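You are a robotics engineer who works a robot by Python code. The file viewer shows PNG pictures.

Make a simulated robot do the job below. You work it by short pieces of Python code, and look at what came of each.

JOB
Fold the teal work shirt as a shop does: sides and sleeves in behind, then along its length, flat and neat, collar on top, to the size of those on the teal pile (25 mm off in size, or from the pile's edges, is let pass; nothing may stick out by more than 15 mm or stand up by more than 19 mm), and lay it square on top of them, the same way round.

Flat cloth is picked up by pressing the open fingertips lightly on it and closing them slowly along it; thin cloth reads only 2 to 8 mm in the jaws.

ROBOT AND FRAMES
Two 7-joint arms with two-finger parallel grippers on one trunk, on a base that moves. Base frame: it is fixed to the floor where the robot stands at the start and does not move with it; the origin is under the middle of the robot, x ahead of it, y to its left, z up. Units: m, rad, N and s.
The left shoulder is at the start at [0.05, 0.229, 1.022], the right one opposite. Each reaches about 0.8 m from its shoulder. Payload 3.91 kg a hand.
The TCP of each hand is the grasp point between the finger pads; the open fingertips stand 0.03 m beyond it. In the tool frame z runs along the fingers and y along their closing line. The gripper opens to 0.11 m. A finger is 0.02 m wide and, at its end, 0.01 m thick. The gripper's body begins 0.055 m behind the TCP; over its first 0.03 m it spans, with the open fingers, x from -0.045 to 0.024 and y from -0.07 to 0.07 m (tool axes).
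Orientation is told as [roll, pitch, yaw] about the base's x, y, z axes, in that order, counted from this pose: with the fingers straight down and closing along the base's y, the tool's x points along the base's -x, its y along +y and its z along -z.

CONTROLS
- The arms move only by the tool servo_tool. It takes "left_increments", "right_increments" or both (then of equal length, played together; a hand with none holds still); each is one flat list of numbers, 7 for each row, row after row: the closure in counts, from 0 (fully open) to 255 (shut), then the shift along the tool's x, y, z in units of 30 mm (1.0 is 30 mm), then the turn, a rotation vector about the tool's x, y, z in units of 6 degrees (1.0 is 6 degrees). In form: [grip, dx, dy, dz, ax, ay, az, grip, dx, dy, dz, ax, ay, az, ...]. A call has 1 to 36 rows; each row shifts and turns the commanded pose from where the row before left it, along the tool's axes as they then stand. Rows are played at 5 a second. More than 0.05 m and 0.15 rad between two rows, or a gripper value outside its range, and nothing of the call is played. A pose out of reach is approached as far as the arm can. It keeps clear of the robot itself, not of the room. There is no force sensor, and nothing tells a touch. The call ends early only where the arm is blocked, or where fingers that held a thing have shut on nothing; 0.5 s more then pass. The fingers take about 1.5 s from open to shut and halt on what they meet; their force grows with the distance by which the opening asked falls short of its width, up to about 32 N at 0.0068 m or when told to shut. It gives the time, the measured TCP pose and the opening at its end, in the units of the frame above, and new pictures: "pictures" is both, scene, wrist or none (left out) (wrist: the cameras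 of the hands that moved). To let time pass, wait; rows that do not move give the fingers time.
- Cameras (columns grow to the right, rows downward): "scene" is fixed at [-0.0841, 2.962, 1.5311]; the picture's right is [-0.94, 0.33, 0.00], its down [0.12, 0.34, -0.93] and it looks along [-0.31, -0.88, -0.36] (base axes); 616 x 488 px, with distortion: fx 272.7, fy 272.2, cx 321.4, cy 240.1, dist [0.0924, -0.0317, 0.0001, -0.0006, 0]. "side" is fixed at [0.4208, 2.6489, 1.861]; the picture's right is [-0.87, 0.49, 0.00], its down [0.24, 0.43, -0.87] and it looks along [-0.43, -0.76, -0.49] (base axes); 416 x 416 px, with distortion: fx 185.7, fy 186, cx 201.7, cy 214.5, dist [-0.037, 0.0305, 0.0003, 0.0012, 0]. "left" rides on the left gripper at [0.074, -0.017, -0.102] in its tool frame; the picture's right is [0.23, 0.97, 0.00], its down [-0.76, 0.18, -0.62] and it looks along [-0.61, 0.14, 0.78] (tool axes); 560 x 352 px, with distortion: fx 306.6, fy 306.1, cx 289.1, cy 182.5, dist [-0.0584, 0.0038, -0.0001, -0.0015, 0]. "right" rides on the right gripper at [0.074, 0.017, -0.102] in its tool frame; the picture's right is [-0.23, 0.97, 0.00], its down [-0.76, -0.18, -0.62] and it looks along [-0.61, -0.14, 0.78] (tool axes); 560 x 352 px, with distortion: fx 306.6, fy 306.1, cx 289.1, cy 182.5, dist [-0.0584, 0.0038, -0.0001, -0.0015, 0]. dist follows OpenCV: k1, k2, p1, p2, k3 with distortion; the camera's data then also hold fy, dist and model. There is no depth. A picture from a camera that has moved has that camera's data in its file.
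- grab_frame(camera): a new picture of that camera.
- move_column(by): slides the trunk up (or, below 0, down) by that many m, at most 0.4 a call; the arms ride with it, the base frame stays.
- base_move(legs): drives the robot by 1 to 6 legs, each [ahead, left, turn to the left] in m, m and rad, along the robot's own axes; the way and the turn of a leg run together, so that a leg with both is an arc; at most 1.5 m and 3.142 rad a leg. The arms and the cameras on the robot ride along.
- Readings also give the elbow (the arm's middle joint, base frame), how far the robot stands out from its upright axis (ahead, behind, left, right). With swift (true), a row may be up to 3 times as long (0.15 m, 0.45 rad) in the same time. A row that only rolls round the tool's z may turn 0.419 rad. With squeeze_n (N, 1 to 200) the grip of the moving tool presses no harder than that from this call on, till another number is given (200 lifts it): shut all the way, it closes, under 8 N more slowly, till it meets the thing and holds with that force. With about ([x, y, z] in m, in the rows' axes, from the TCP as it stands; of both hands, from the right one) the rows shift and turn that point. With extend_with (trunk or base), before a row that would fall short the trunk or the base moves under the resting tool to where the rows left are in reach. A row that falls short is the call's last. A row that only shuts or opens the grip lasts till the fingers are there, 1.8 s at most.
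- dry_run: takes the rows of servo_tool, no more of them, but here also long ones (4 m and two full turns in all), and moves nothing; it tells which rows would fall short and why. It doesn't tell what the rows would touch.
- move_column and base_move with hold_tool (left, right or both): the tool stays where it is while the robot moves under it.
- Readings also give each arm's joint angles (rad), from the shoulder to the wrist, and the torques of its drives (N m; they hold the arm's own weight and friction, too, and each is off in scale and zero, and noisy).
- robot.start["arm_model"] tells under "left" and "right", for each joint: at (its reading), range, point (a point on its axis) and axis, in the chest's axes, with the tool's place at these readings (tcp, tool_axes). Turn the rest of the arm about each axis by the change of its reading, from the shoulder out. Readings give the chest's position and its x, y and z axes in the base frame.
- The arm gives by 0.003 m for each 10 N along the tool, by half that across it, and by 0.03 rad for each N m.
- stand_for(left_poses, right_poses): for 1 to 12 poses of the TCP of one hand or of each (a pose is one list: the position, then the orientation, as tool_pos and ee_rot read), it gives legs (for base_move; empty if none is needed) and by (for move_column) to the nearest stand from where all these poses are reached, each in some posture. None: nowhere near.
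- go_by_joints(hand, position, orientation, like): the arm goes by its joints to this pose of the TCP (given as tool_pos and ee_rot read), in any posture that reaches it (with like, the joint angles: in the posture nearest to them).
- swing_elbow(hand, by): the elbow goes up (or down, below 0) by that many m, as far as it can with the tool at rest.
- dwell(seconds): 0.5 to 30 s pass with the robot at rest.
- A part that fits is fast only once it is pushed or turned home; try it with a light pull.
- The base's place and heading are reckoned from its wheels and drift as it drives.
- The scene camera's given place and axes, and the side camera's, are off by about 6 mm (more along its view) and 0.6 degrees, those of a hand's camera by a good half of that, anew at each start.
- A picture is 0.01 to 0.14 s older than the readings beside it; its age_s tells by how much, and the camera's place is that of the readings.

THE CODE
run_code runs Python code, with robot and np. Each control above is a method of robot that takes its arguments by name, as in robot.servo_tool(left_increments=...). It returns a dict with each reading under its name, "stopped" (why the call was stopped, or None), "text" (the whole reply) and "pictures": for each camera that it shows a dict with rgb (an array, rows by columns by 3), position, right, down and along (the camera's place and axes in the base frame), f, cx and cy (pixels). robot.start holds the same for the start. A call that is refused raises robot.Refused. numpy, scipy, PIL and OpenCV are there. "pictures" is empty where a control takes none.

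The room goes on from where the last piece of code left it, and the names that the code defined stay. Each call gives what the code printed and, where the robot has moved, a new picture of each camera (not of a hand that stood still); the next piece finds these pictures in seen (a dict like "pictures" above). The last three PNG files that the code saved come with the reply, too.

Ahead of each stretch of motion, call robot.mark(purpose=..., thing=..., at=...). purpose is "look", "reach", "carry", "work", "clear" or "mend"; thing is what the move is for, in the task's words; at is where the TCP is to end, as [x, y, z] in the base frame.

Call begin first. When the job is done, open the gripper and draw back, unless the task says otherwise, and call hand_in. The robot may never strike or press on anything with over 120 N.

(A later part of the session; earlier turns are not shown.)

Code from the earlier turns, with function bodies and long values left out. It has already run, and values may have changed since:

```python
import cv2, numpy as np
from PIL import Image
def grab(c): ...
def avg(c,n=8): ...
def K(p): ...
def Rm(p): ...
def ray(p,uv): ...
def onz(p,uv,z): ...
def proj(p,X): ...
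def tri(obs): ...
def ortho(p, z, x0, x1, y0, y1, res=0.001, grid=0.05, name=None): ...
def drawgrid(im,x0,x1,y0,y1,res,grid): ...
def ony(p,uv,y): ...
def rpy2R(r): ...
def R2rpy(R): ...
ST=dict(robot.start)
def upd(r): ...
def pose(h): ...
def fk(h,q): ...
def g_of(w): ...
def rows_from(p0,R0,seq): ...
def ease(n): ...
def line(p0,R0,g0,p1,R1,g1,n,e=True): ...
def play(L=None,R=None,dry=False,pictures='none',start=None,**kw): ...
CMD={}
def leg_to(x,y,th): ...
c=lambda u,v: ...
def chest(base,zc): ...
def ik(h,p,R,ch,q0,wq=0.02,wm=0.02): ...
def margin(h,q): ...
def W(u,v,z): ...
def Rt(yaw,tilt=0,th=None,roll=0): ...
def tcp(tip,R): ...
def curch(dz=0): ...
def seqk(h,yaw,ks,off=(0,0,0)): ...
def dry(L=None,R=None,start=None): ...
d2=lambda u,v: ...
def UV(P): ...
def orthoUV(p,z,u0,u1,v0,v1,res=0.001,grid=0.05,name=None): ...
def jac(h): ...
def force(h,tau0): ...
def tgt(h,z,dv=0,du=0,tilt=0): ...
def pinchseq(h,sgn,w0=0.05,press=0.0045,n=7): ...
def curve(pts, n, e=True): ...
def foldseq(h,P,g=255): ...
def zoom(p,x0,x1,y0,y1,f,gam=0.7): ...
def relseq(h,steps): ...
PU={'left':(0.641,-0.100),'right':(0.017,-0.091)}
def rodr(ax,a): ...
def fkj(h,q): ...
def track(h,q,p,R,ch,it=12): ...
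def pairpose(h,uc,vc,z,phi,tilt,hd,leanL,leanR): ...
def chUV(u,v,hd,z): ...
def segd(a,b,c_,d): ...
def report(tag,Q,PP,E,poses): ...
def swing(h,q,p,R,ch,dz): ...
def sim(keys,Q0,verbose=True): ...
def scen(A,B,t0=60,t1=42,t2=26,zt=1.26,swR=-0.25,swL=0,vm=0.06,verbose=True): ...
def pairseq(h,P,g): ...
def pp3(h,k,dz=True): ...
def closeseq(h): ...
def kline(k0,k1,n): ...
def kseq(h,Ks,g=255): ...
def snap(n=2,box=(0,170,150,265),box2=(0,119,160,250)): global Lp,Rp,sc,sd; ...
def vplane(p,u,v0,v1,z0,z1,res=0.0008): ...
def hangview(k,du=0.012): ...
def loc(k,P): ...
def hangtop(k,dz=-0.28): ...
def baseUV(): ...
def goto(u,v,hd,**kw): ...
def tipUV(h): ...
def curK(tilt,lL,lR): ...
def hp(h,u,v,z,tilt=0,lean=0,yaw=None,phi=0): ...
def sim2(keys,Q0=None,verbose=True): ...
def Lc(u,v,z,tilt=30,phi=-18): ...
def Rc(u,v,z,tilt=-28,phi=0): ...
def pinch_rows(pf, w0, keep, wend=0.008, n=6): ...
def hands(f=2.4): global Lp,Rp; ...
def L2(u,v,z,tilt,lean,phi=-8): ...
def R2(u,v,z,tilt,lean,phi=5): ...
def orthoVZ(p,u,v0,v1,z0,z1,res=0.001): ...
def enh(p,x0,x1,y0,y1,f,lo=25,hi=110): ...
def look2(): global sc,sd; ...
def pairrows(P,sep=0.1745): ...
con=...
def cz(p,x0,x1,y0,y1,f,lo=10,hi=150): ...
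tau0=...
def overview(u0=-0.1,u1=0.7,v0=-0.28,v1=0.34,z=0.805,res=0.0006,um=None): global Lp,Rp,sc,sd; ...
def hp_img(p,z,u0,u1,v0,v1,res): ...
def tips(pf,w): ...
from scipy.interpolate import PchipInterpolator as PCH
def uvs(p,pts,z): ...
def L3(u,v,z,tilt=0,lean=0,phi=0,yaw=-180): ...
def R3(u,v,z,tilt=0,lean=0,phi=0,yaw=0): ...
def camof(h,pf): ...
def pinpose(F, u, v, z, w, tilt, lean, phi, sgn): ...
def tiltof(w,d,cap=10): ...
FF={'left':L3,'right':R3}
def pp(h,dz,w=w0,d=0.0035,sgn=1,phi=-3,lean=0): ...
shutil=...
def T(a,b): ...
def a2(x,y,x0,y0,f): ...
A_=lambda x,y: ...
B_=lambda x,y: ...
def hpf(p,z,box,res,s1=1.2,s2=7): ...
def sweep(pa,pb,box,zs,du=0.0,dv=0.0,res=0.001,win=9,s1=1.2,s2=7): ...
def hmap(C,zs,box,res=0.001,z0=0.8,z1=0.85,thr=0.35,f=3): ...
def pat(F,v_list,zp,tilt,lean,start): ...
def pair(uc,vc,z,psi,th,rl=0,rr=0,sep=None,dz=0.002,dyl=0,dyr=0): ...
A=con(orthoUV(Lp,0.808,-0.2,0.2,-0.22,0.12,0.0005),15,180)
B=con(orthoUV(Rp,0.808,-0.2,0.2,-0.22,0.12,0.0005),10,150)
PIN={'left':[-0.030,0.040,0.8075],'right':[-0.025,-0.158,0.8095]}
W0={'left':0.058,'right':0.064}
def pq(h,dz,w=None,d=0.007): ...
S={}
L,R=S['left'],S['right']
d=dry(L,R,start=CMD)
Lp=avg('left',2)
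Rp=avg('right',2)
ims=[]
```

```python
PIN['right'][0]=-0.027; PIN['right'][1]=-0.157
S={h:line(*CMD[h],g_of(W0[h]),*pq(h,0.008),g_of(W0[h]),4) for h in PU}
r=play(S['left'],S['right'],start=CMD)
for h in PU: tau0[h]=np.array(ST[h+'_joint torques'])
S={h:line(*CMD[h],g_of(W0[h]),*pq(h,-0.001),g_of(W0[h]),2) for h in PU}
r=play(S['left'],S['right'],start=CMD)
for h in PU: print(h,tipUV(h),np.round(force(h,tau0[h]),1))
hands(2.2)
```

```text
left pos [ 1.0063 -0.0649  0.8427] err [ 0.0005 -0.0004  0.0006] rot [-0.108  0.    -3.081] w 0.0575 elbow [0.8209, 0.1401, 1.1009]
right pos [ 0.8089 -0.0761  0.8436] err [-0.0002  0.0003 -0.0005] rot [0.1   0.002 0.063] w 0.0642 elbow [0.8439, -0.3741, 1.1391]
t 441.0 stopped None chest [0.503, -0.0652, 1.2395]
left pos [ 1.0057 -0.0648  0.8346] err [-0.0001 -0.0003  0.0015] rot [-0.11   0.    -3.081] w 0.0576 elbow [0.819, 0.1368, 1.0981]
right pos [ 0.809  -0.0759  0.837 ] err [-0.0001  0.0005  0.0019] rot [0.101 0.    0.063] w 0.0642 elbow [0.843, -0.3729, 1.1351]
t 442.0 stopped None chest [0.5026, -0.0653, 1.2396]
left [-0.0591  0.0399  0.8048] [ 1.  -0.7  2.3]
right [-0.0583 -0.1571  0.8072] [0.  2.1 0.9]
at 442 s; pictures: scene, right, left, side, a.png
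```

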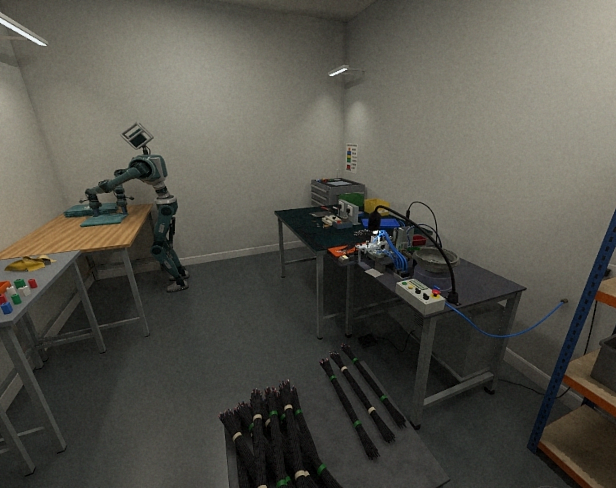

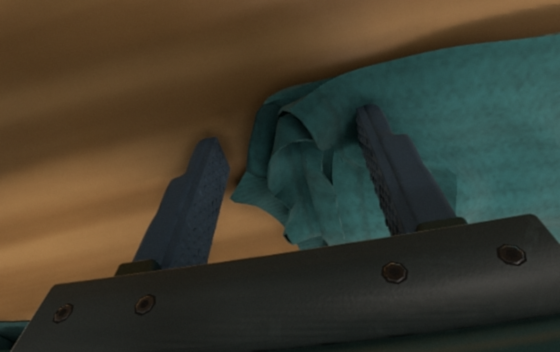

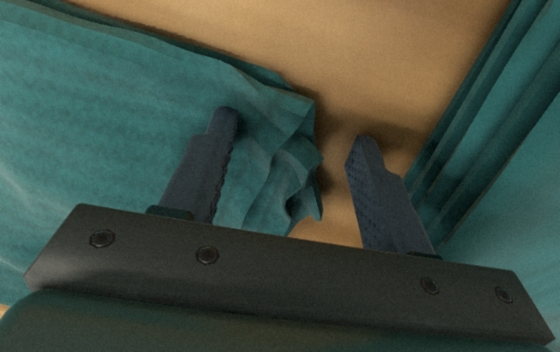

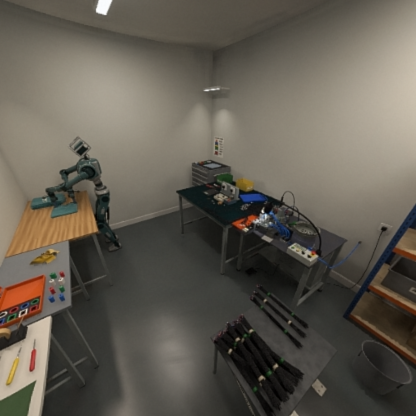

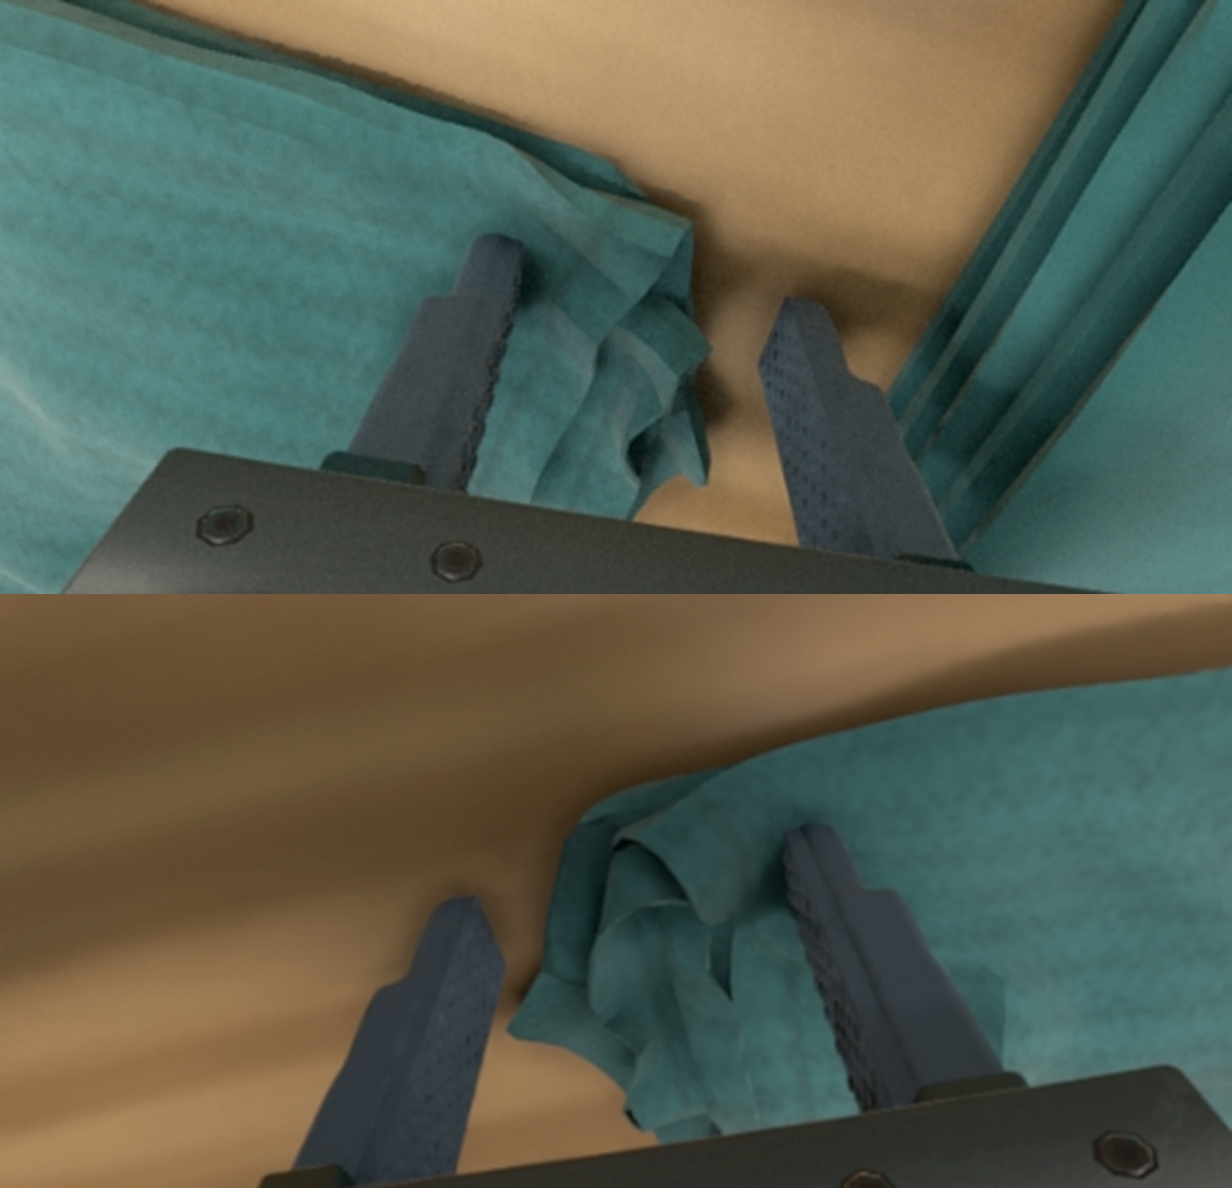

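```python
robot.mark(purpose='work',thing='pinch the collar end of the folded teal work shirt',at=[float(x) for x in pq('left',0,0.01)[0]])
DD={'left':0.0095,'right':0.009}
def pq2(h,dz,w):
    u,v,z=PIN[h]; return pinpose(FF[h],u,v,z+dz,w,-tiltof(w,DD[h],17),0,0,-1)
S={}
for h in PU:
    s=[(*pq2(h,-0.001,W0[h]),g_of(W0[h]))]
    for w in np.linspace(W0[h],0.014,11)[1:]: s.append((*pq2(h,-0.001,w),g_of(w)))
    s+=[(*pq2(h,-0.001,0.009),255)]*2; S[h]=s
d=dry(S['left'],S['right'],start=CMD); print(d)
if d.startswith('every'):
    r=play(S['left'],S['right'],start=CMD)
    for h in PU: print(h,tipUV(h),np.round(force(h,tau0[h]),1))
    hands(2.2)
```

```text
every row is in reach
left pos [ 1.0043 -0.0476  0.837 ] err [-0.0003 -0.0021  0.0031] rot [-0.295  0.    -3.079] w 0.007 elbow [0.8189, 0.115, 1.104]
right pos [ 0.8069 -0.0549  0.8385] err [-0.0009 -0.0002  0.0026] rot [0.3   0.002 0.059] w 0.0071 elbow [0.8329, -0.3919, 1.124]
t 444.9 stopped None chest [0.5021, -0.0656, 1.2383]
left [-0.0364  0.0396  0.8083] [-1.3 -1.2  5.4]
right [-0.0313 -0.1579  0.8098] [-0.1 -1.2  4.9]
at 448 s; pictures: scene, right, left, side, a.png
```

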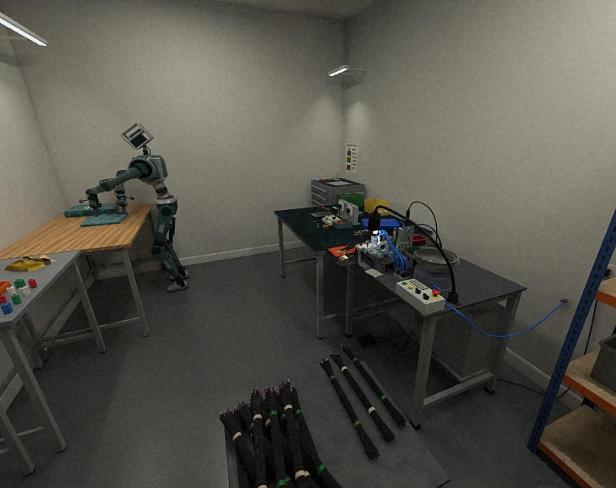

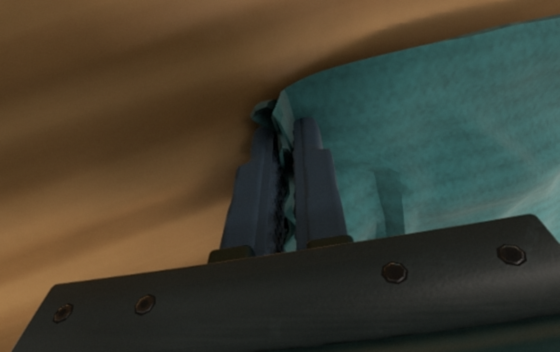

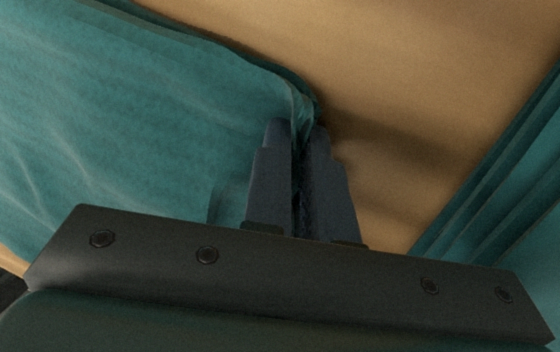

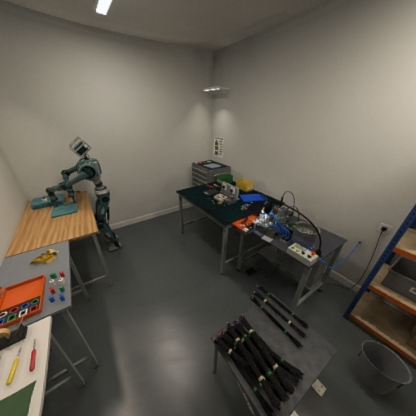

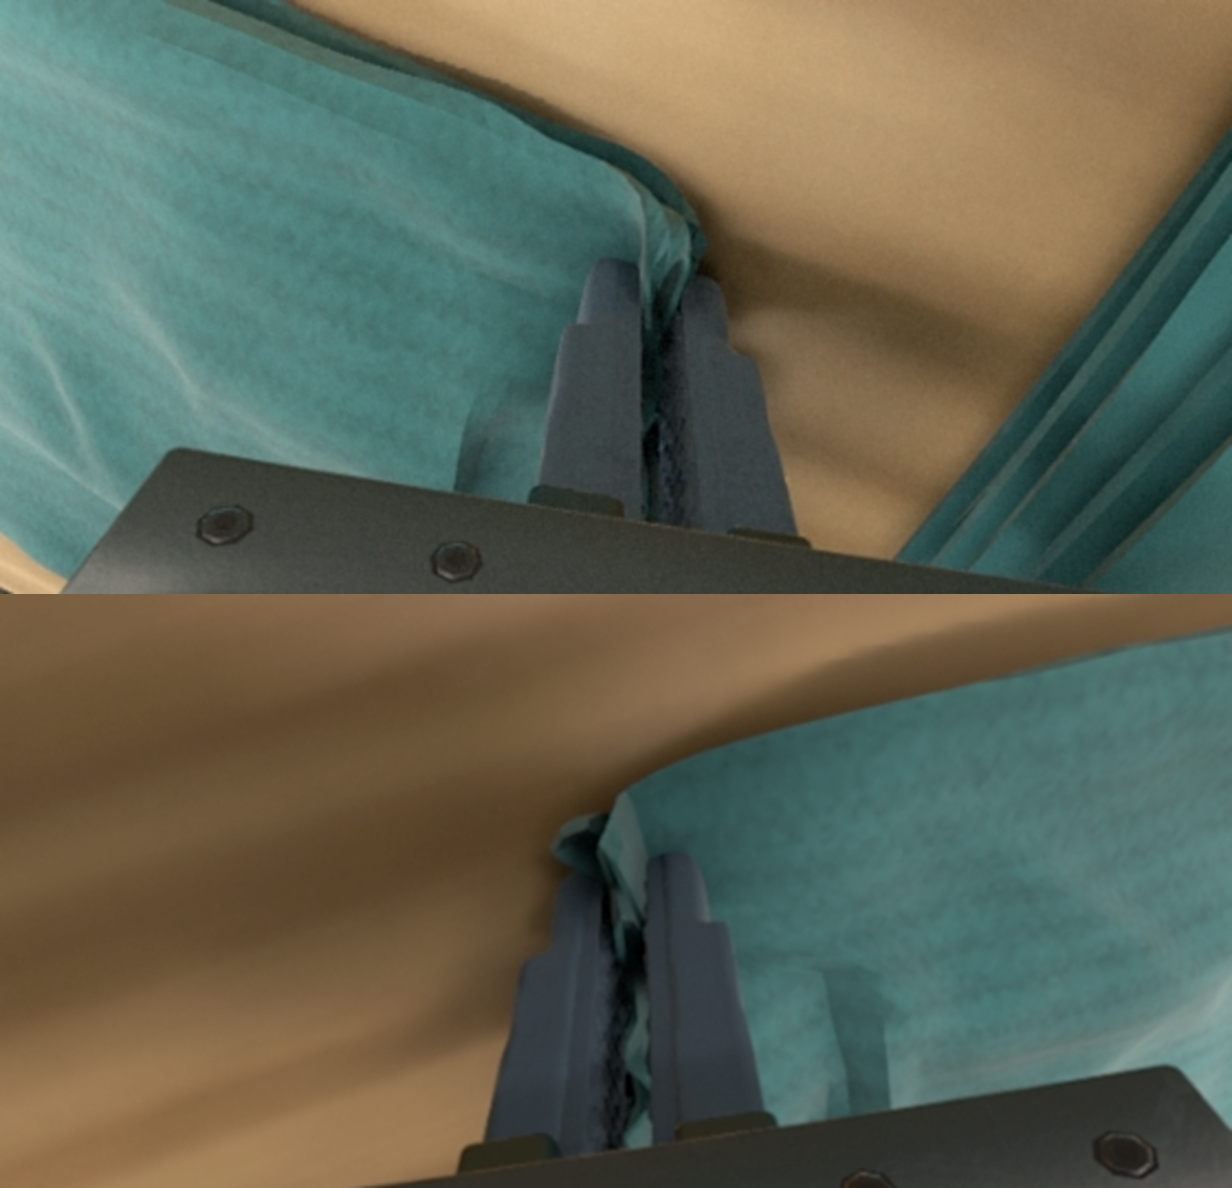

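```python
def pairk(k):  # uc,vc,z,psi,th,rl,rr,sep,skew
    uc,vc,z,psi,th,rl,rr,sep,sk=k; s,c=np.sin(np.radians(psi)),np.cos(np.radians(psi))
    a=np.array([s,c])*sep/2-np.array([c,-s])*sk/2
    return L3(uc+a[0],vc+a[1],z,th,rl,psi),R3(uc-a[0],vc-a[1],z+0.002,th,rr,psi)
def prow(K,tk,n,g=255,ts=None):
    f=PCH(tk,np.array(K,float)); P=[pairk(f(t)) for t in (ease(n) if ts is None else ts)]
    return [(*p[0],g) for p in P],[(*p[1],g) for p in P]
k0=(-0.033,-0.059,0.806,0,-17,0,0,0.197,0.004)
k1=(-0.026,-0.058,0.835,0,-17,0,0,0.198,0.004); k2=(-0.005,-0.056,0.90,0,-15,1,1,0.199,0.003)
L,R=prow([k0,k1,k2],[0,0.33,1],7)
d=dry(L,R,start=CMD); print(d)
if d.startswith('every'):
    robot.mark(purpose='carry',thing='folded teal work shirt onto the teal pile',at=[float(x) for x in pair(-0.26,0.0,0.875,90,55)[0][0]])
    r=play(L,R,start=CMD)
    snap(box=(20,170,160,265),box2=(5,110,170,250))
    Image.fromarray(np.vstack([cz(Lp,200,400,20,150,5,15,150),cz(Rp,180,380,40,170,5,10,120)])).save('c.png')
```

```text
every row is in reach
left pos [ 1.0059 -0.0167  0.9294] err [ 0.0001 -0.0001  0.0004] rot [-0.263  0.014 -3.081] w 0.0065 elbow [0.8381, 0.1809, 1.1411]
right pos [ 0.8068 -0.026   0.9315] err [-0.0002 -0.0001  0.0005] rot [ 0.264 -0.016  0.056] w 0.0061 elbow [0.8552, -0.367, 1.171]
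t 449.9 stopped None chest [0.503, -0.0652, 1.2396]
at 450 s; pictures: scene, right, left, side, a.png, b.png, c.png
```

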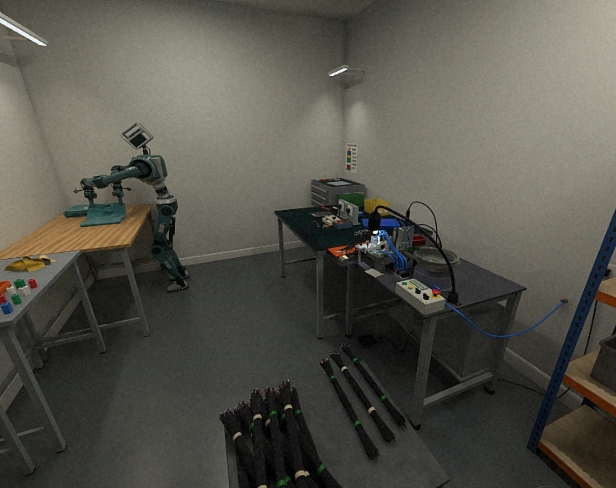

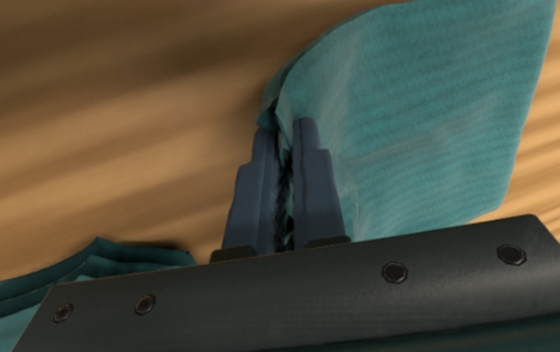

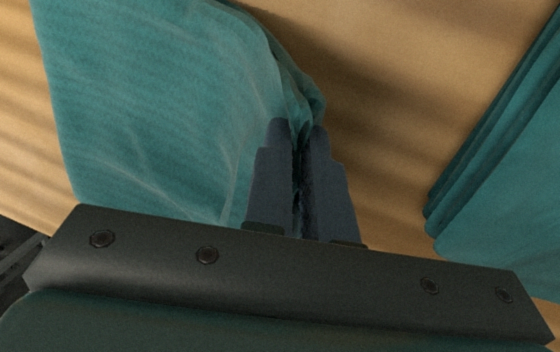

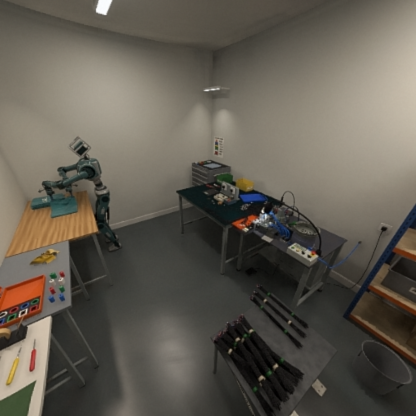

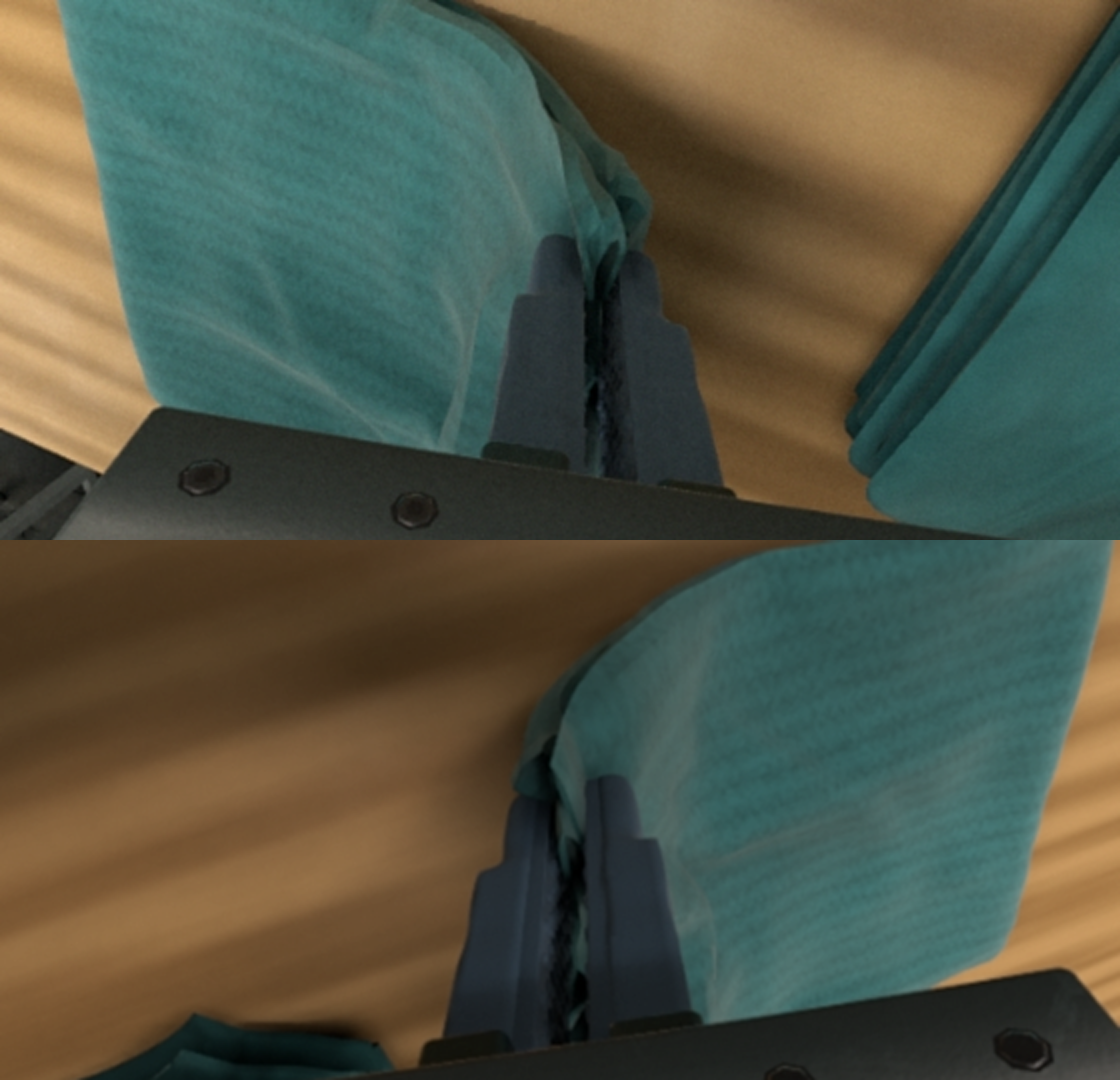

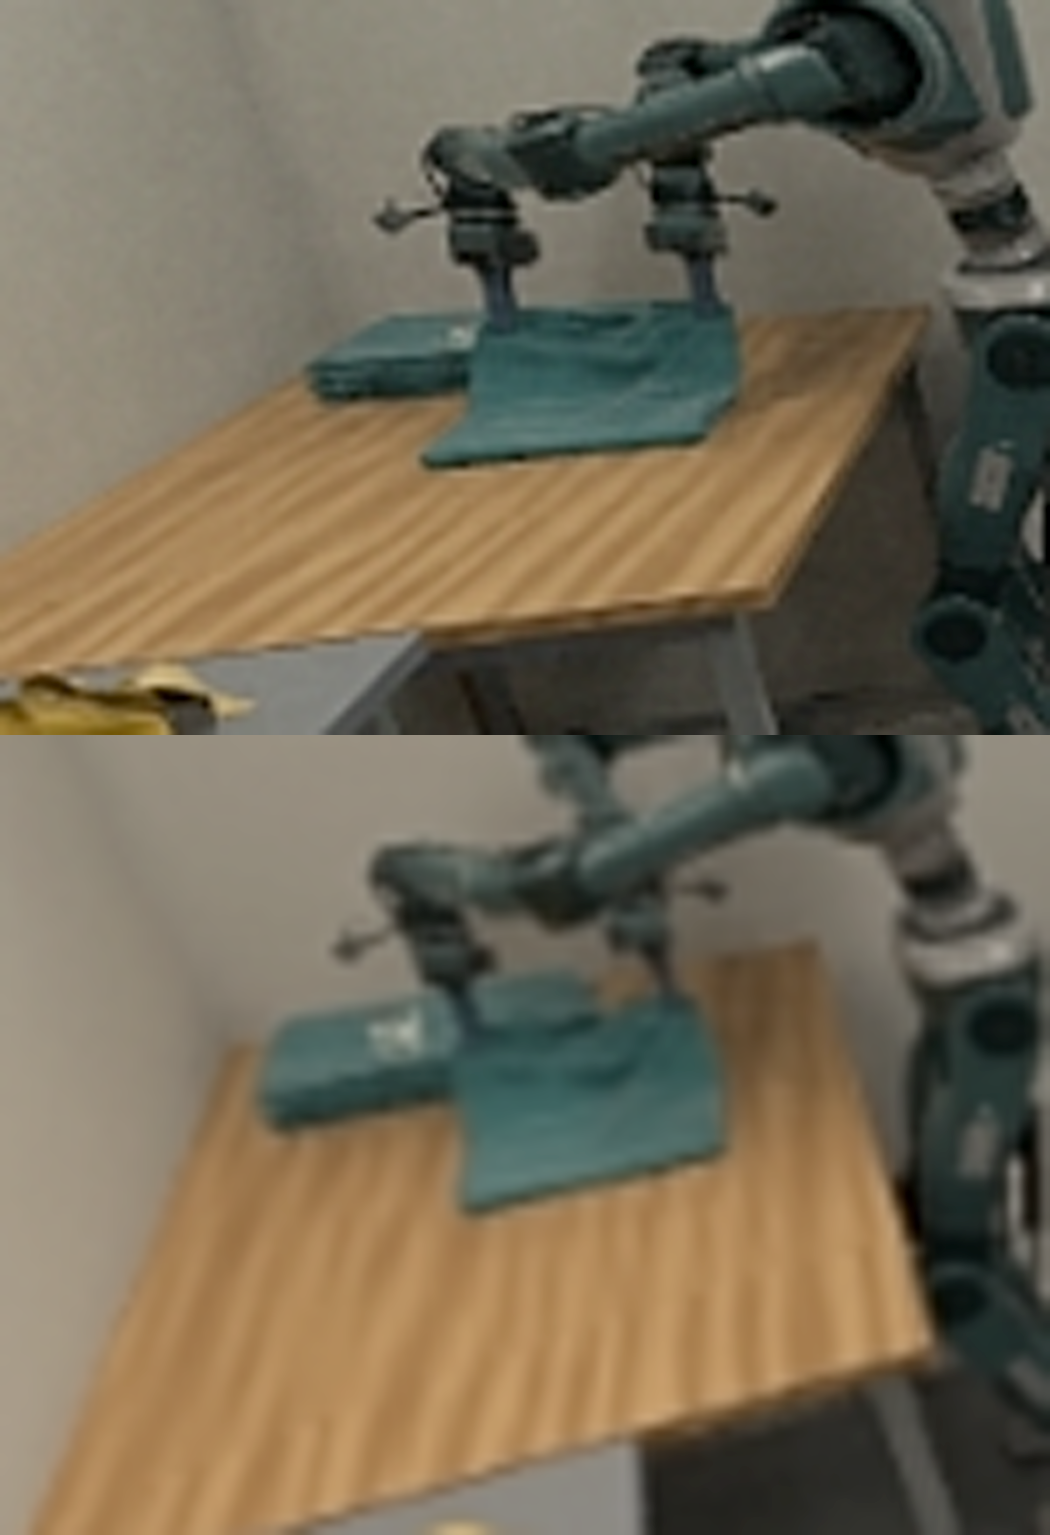

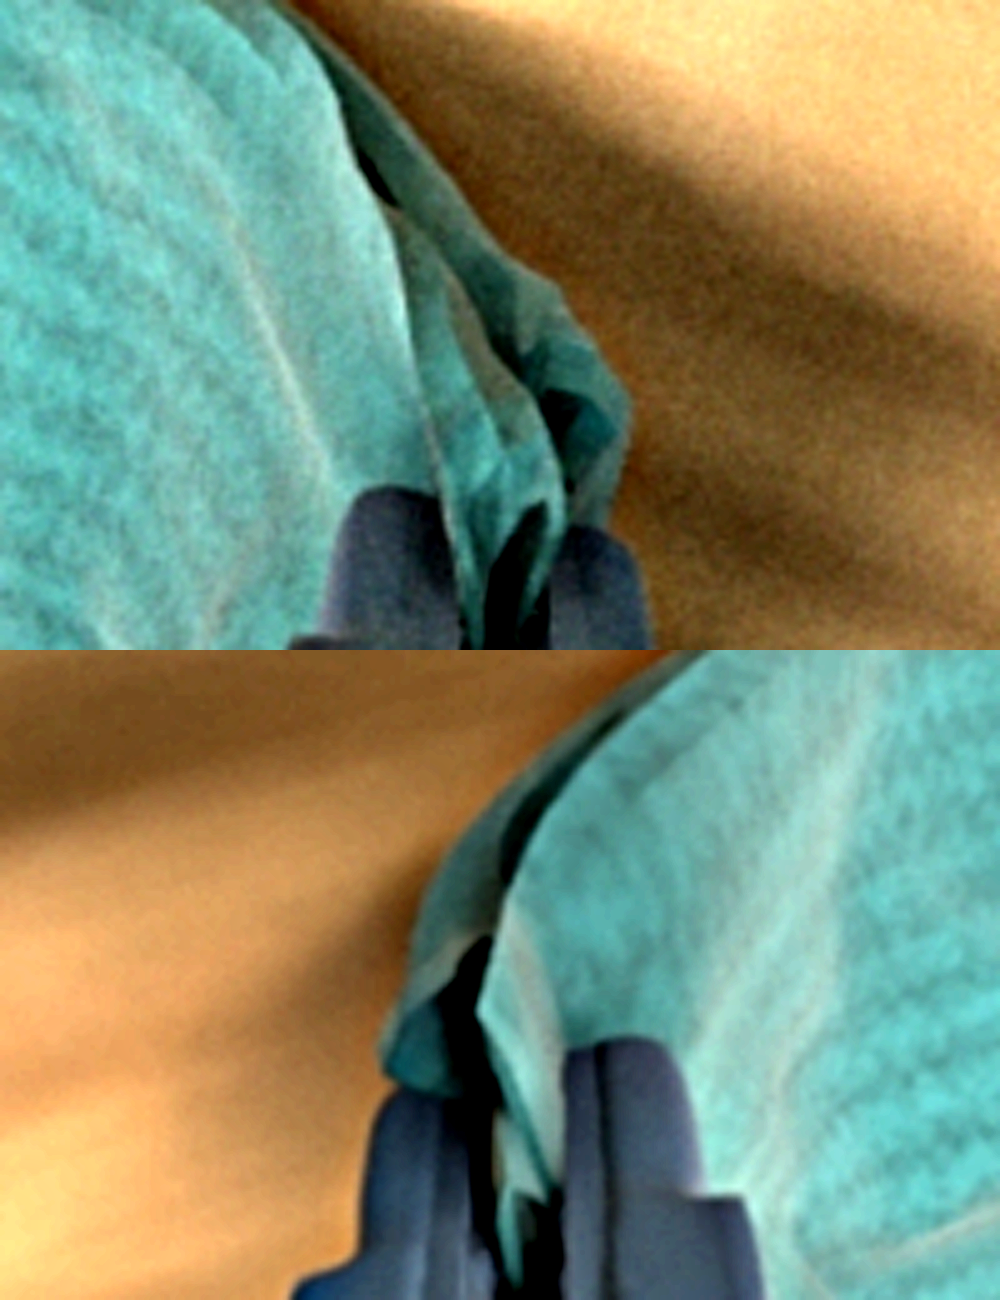

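```python
K=[k2,(0.055,-0.045,1.04,3,-2,6,6,0.199,0.002),(0.065,-0.015,1.11,28,14,9,9,0.199,0),(0.045,0.05,1.145,60,38,4,4,0.199,0),(-0.02,0.16,1.165,90,56,0,0,0.199,0)]
L,R=prow(K,[0,0.28,0.5,0.75,1],32)
d=dry(L,R,start=CMD); print(d)
if d.startswith('every'):
    r=play(L,R,start=CMD)
    print(ST['left_joint angles'],ST['right_joint angles'])
    snap(box=(20,170,130,265),box2=(5,110,150,250))
```

```text
every row is in reach
left pos [1.0925 0.0824 1.1815] err [ 0.0006 -0.0003 -0.0003] rot [ 0.979 -0.005 -1.512] w 0.0062 elbow [0.8061, 0.3171, 1.1691]
right pos [ 1.1051 -0.1163  1.1844] err [ 0.0008 -0.0004  0.0006] rot [-0.978  0.002  1.63 ] w 0.0059 elbow [0.8349, -0.3988, 1.3419]
t 456.9 stopped None chest [0.503, -0.0652, 1.2394]
[1.276, 0.529, -1.042, 1.826, 0.513, -1.532, -0.539] [1.958, 0.449, -1.892, 1.742, 0.89, -1.145, -0.054]
at 458 s; pictures: scene, right, left, side, a.png, b.png
```

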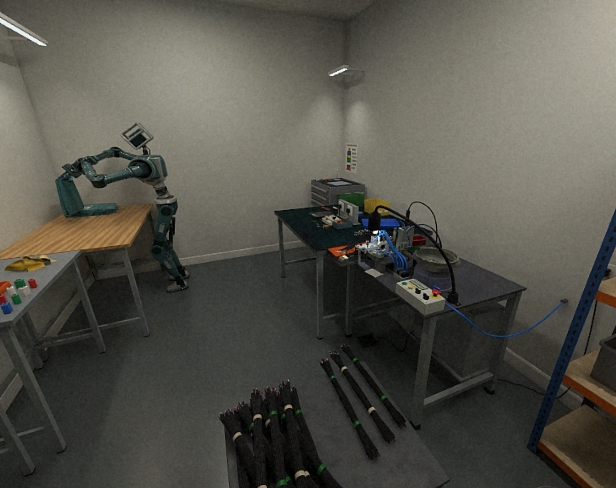

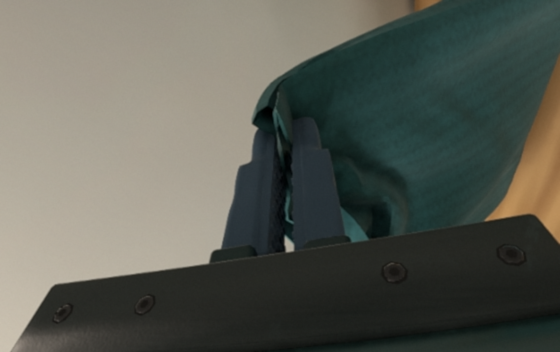

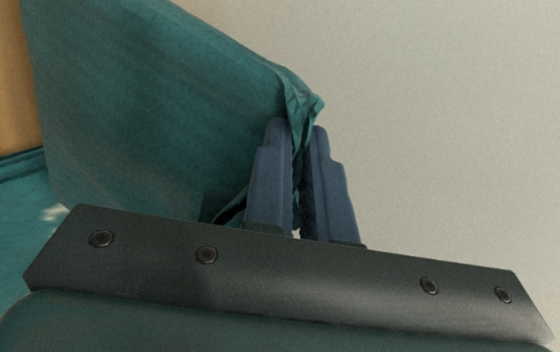

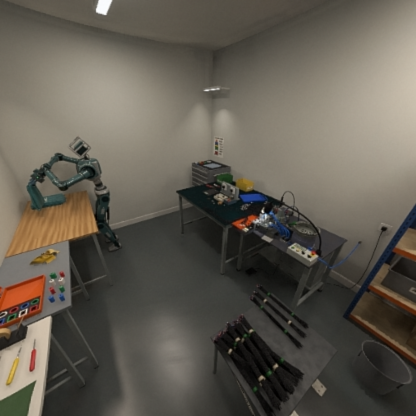

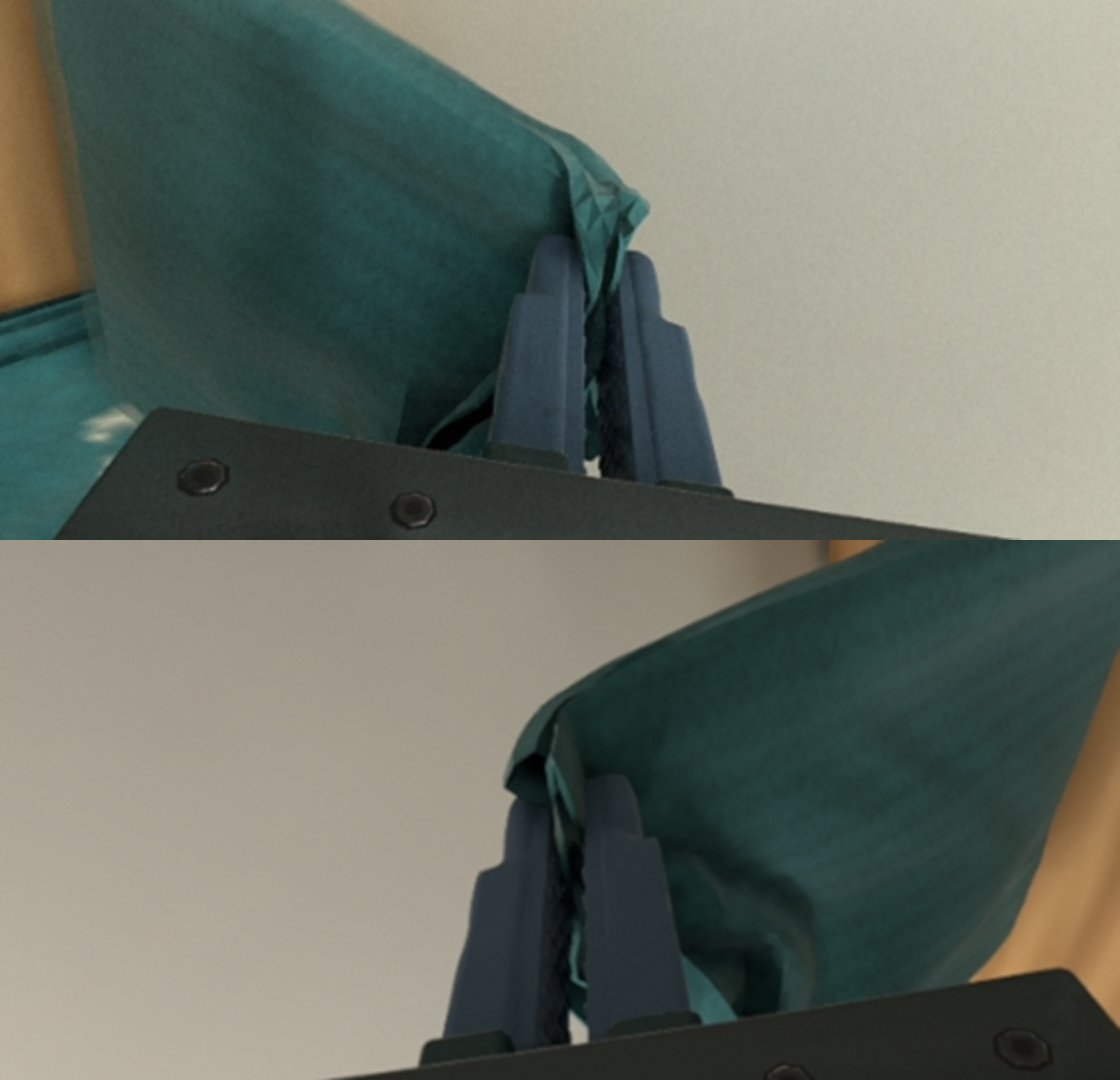

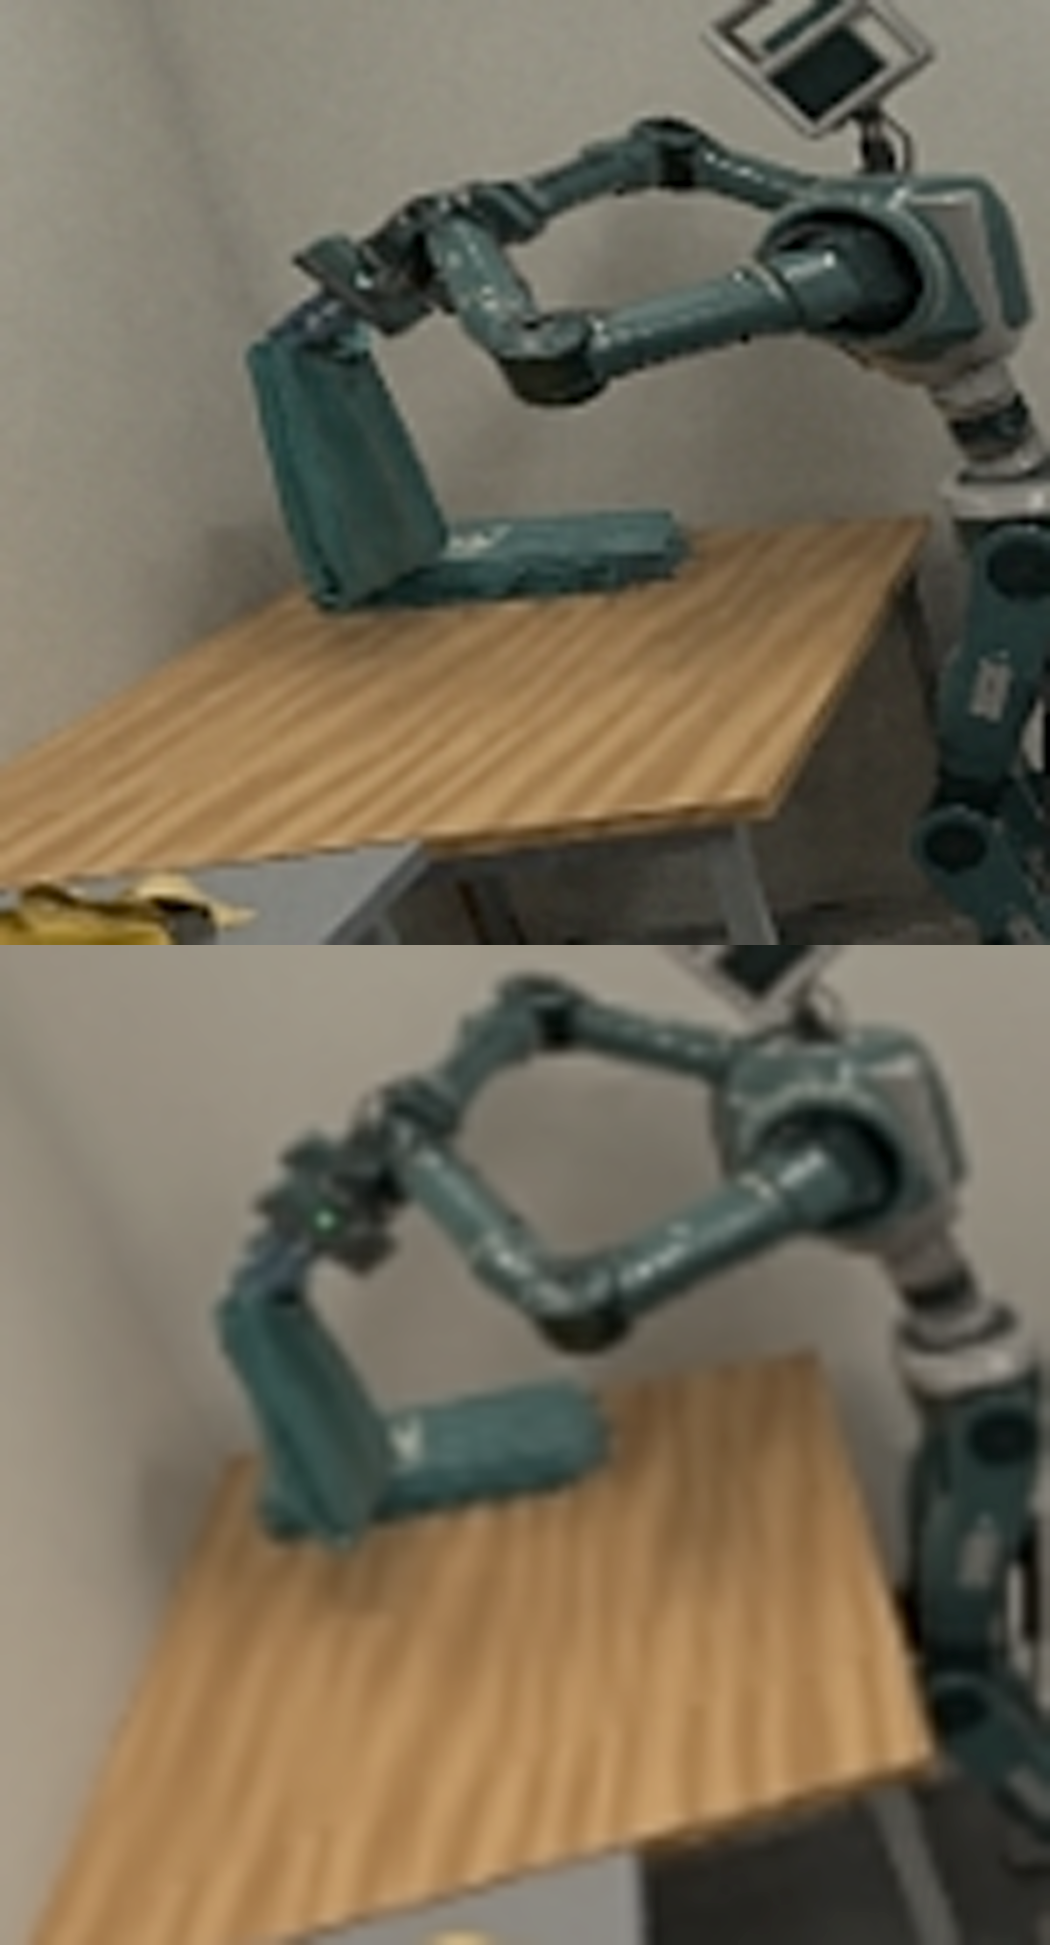

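```python
r=upd(robot.swing_elbow(hand='right',by=-0.28)); print(r['stopped'],UV(np.array(ST['right_elbow'])),ST['right_joint angles'],tipUV('right'),r['t'])
Lp=avg('left',5);Rp=avg('right',5); sc=avg('scene',8)
Image.fromarray(cz(Lp,120,360,60,250,5,8,90)).save('a.png')
Image.fromarray(cz(Rp,230,470,70,260,5,5,70)).save('b.png')
Image.fromarray(cz(sc,48,100,165,222,18,10,120)).save('c.png')
```

```text
None [[-0.2554 -0.1622  1.062 ]] [0.906, -0.01, -0.483, 1.744, -0.023, -1.677, -1.107] [-0.1197  0.1603  1.1666] 460.7
at 471 s; pictures: scene, side, a.png, b.png, c.png
```

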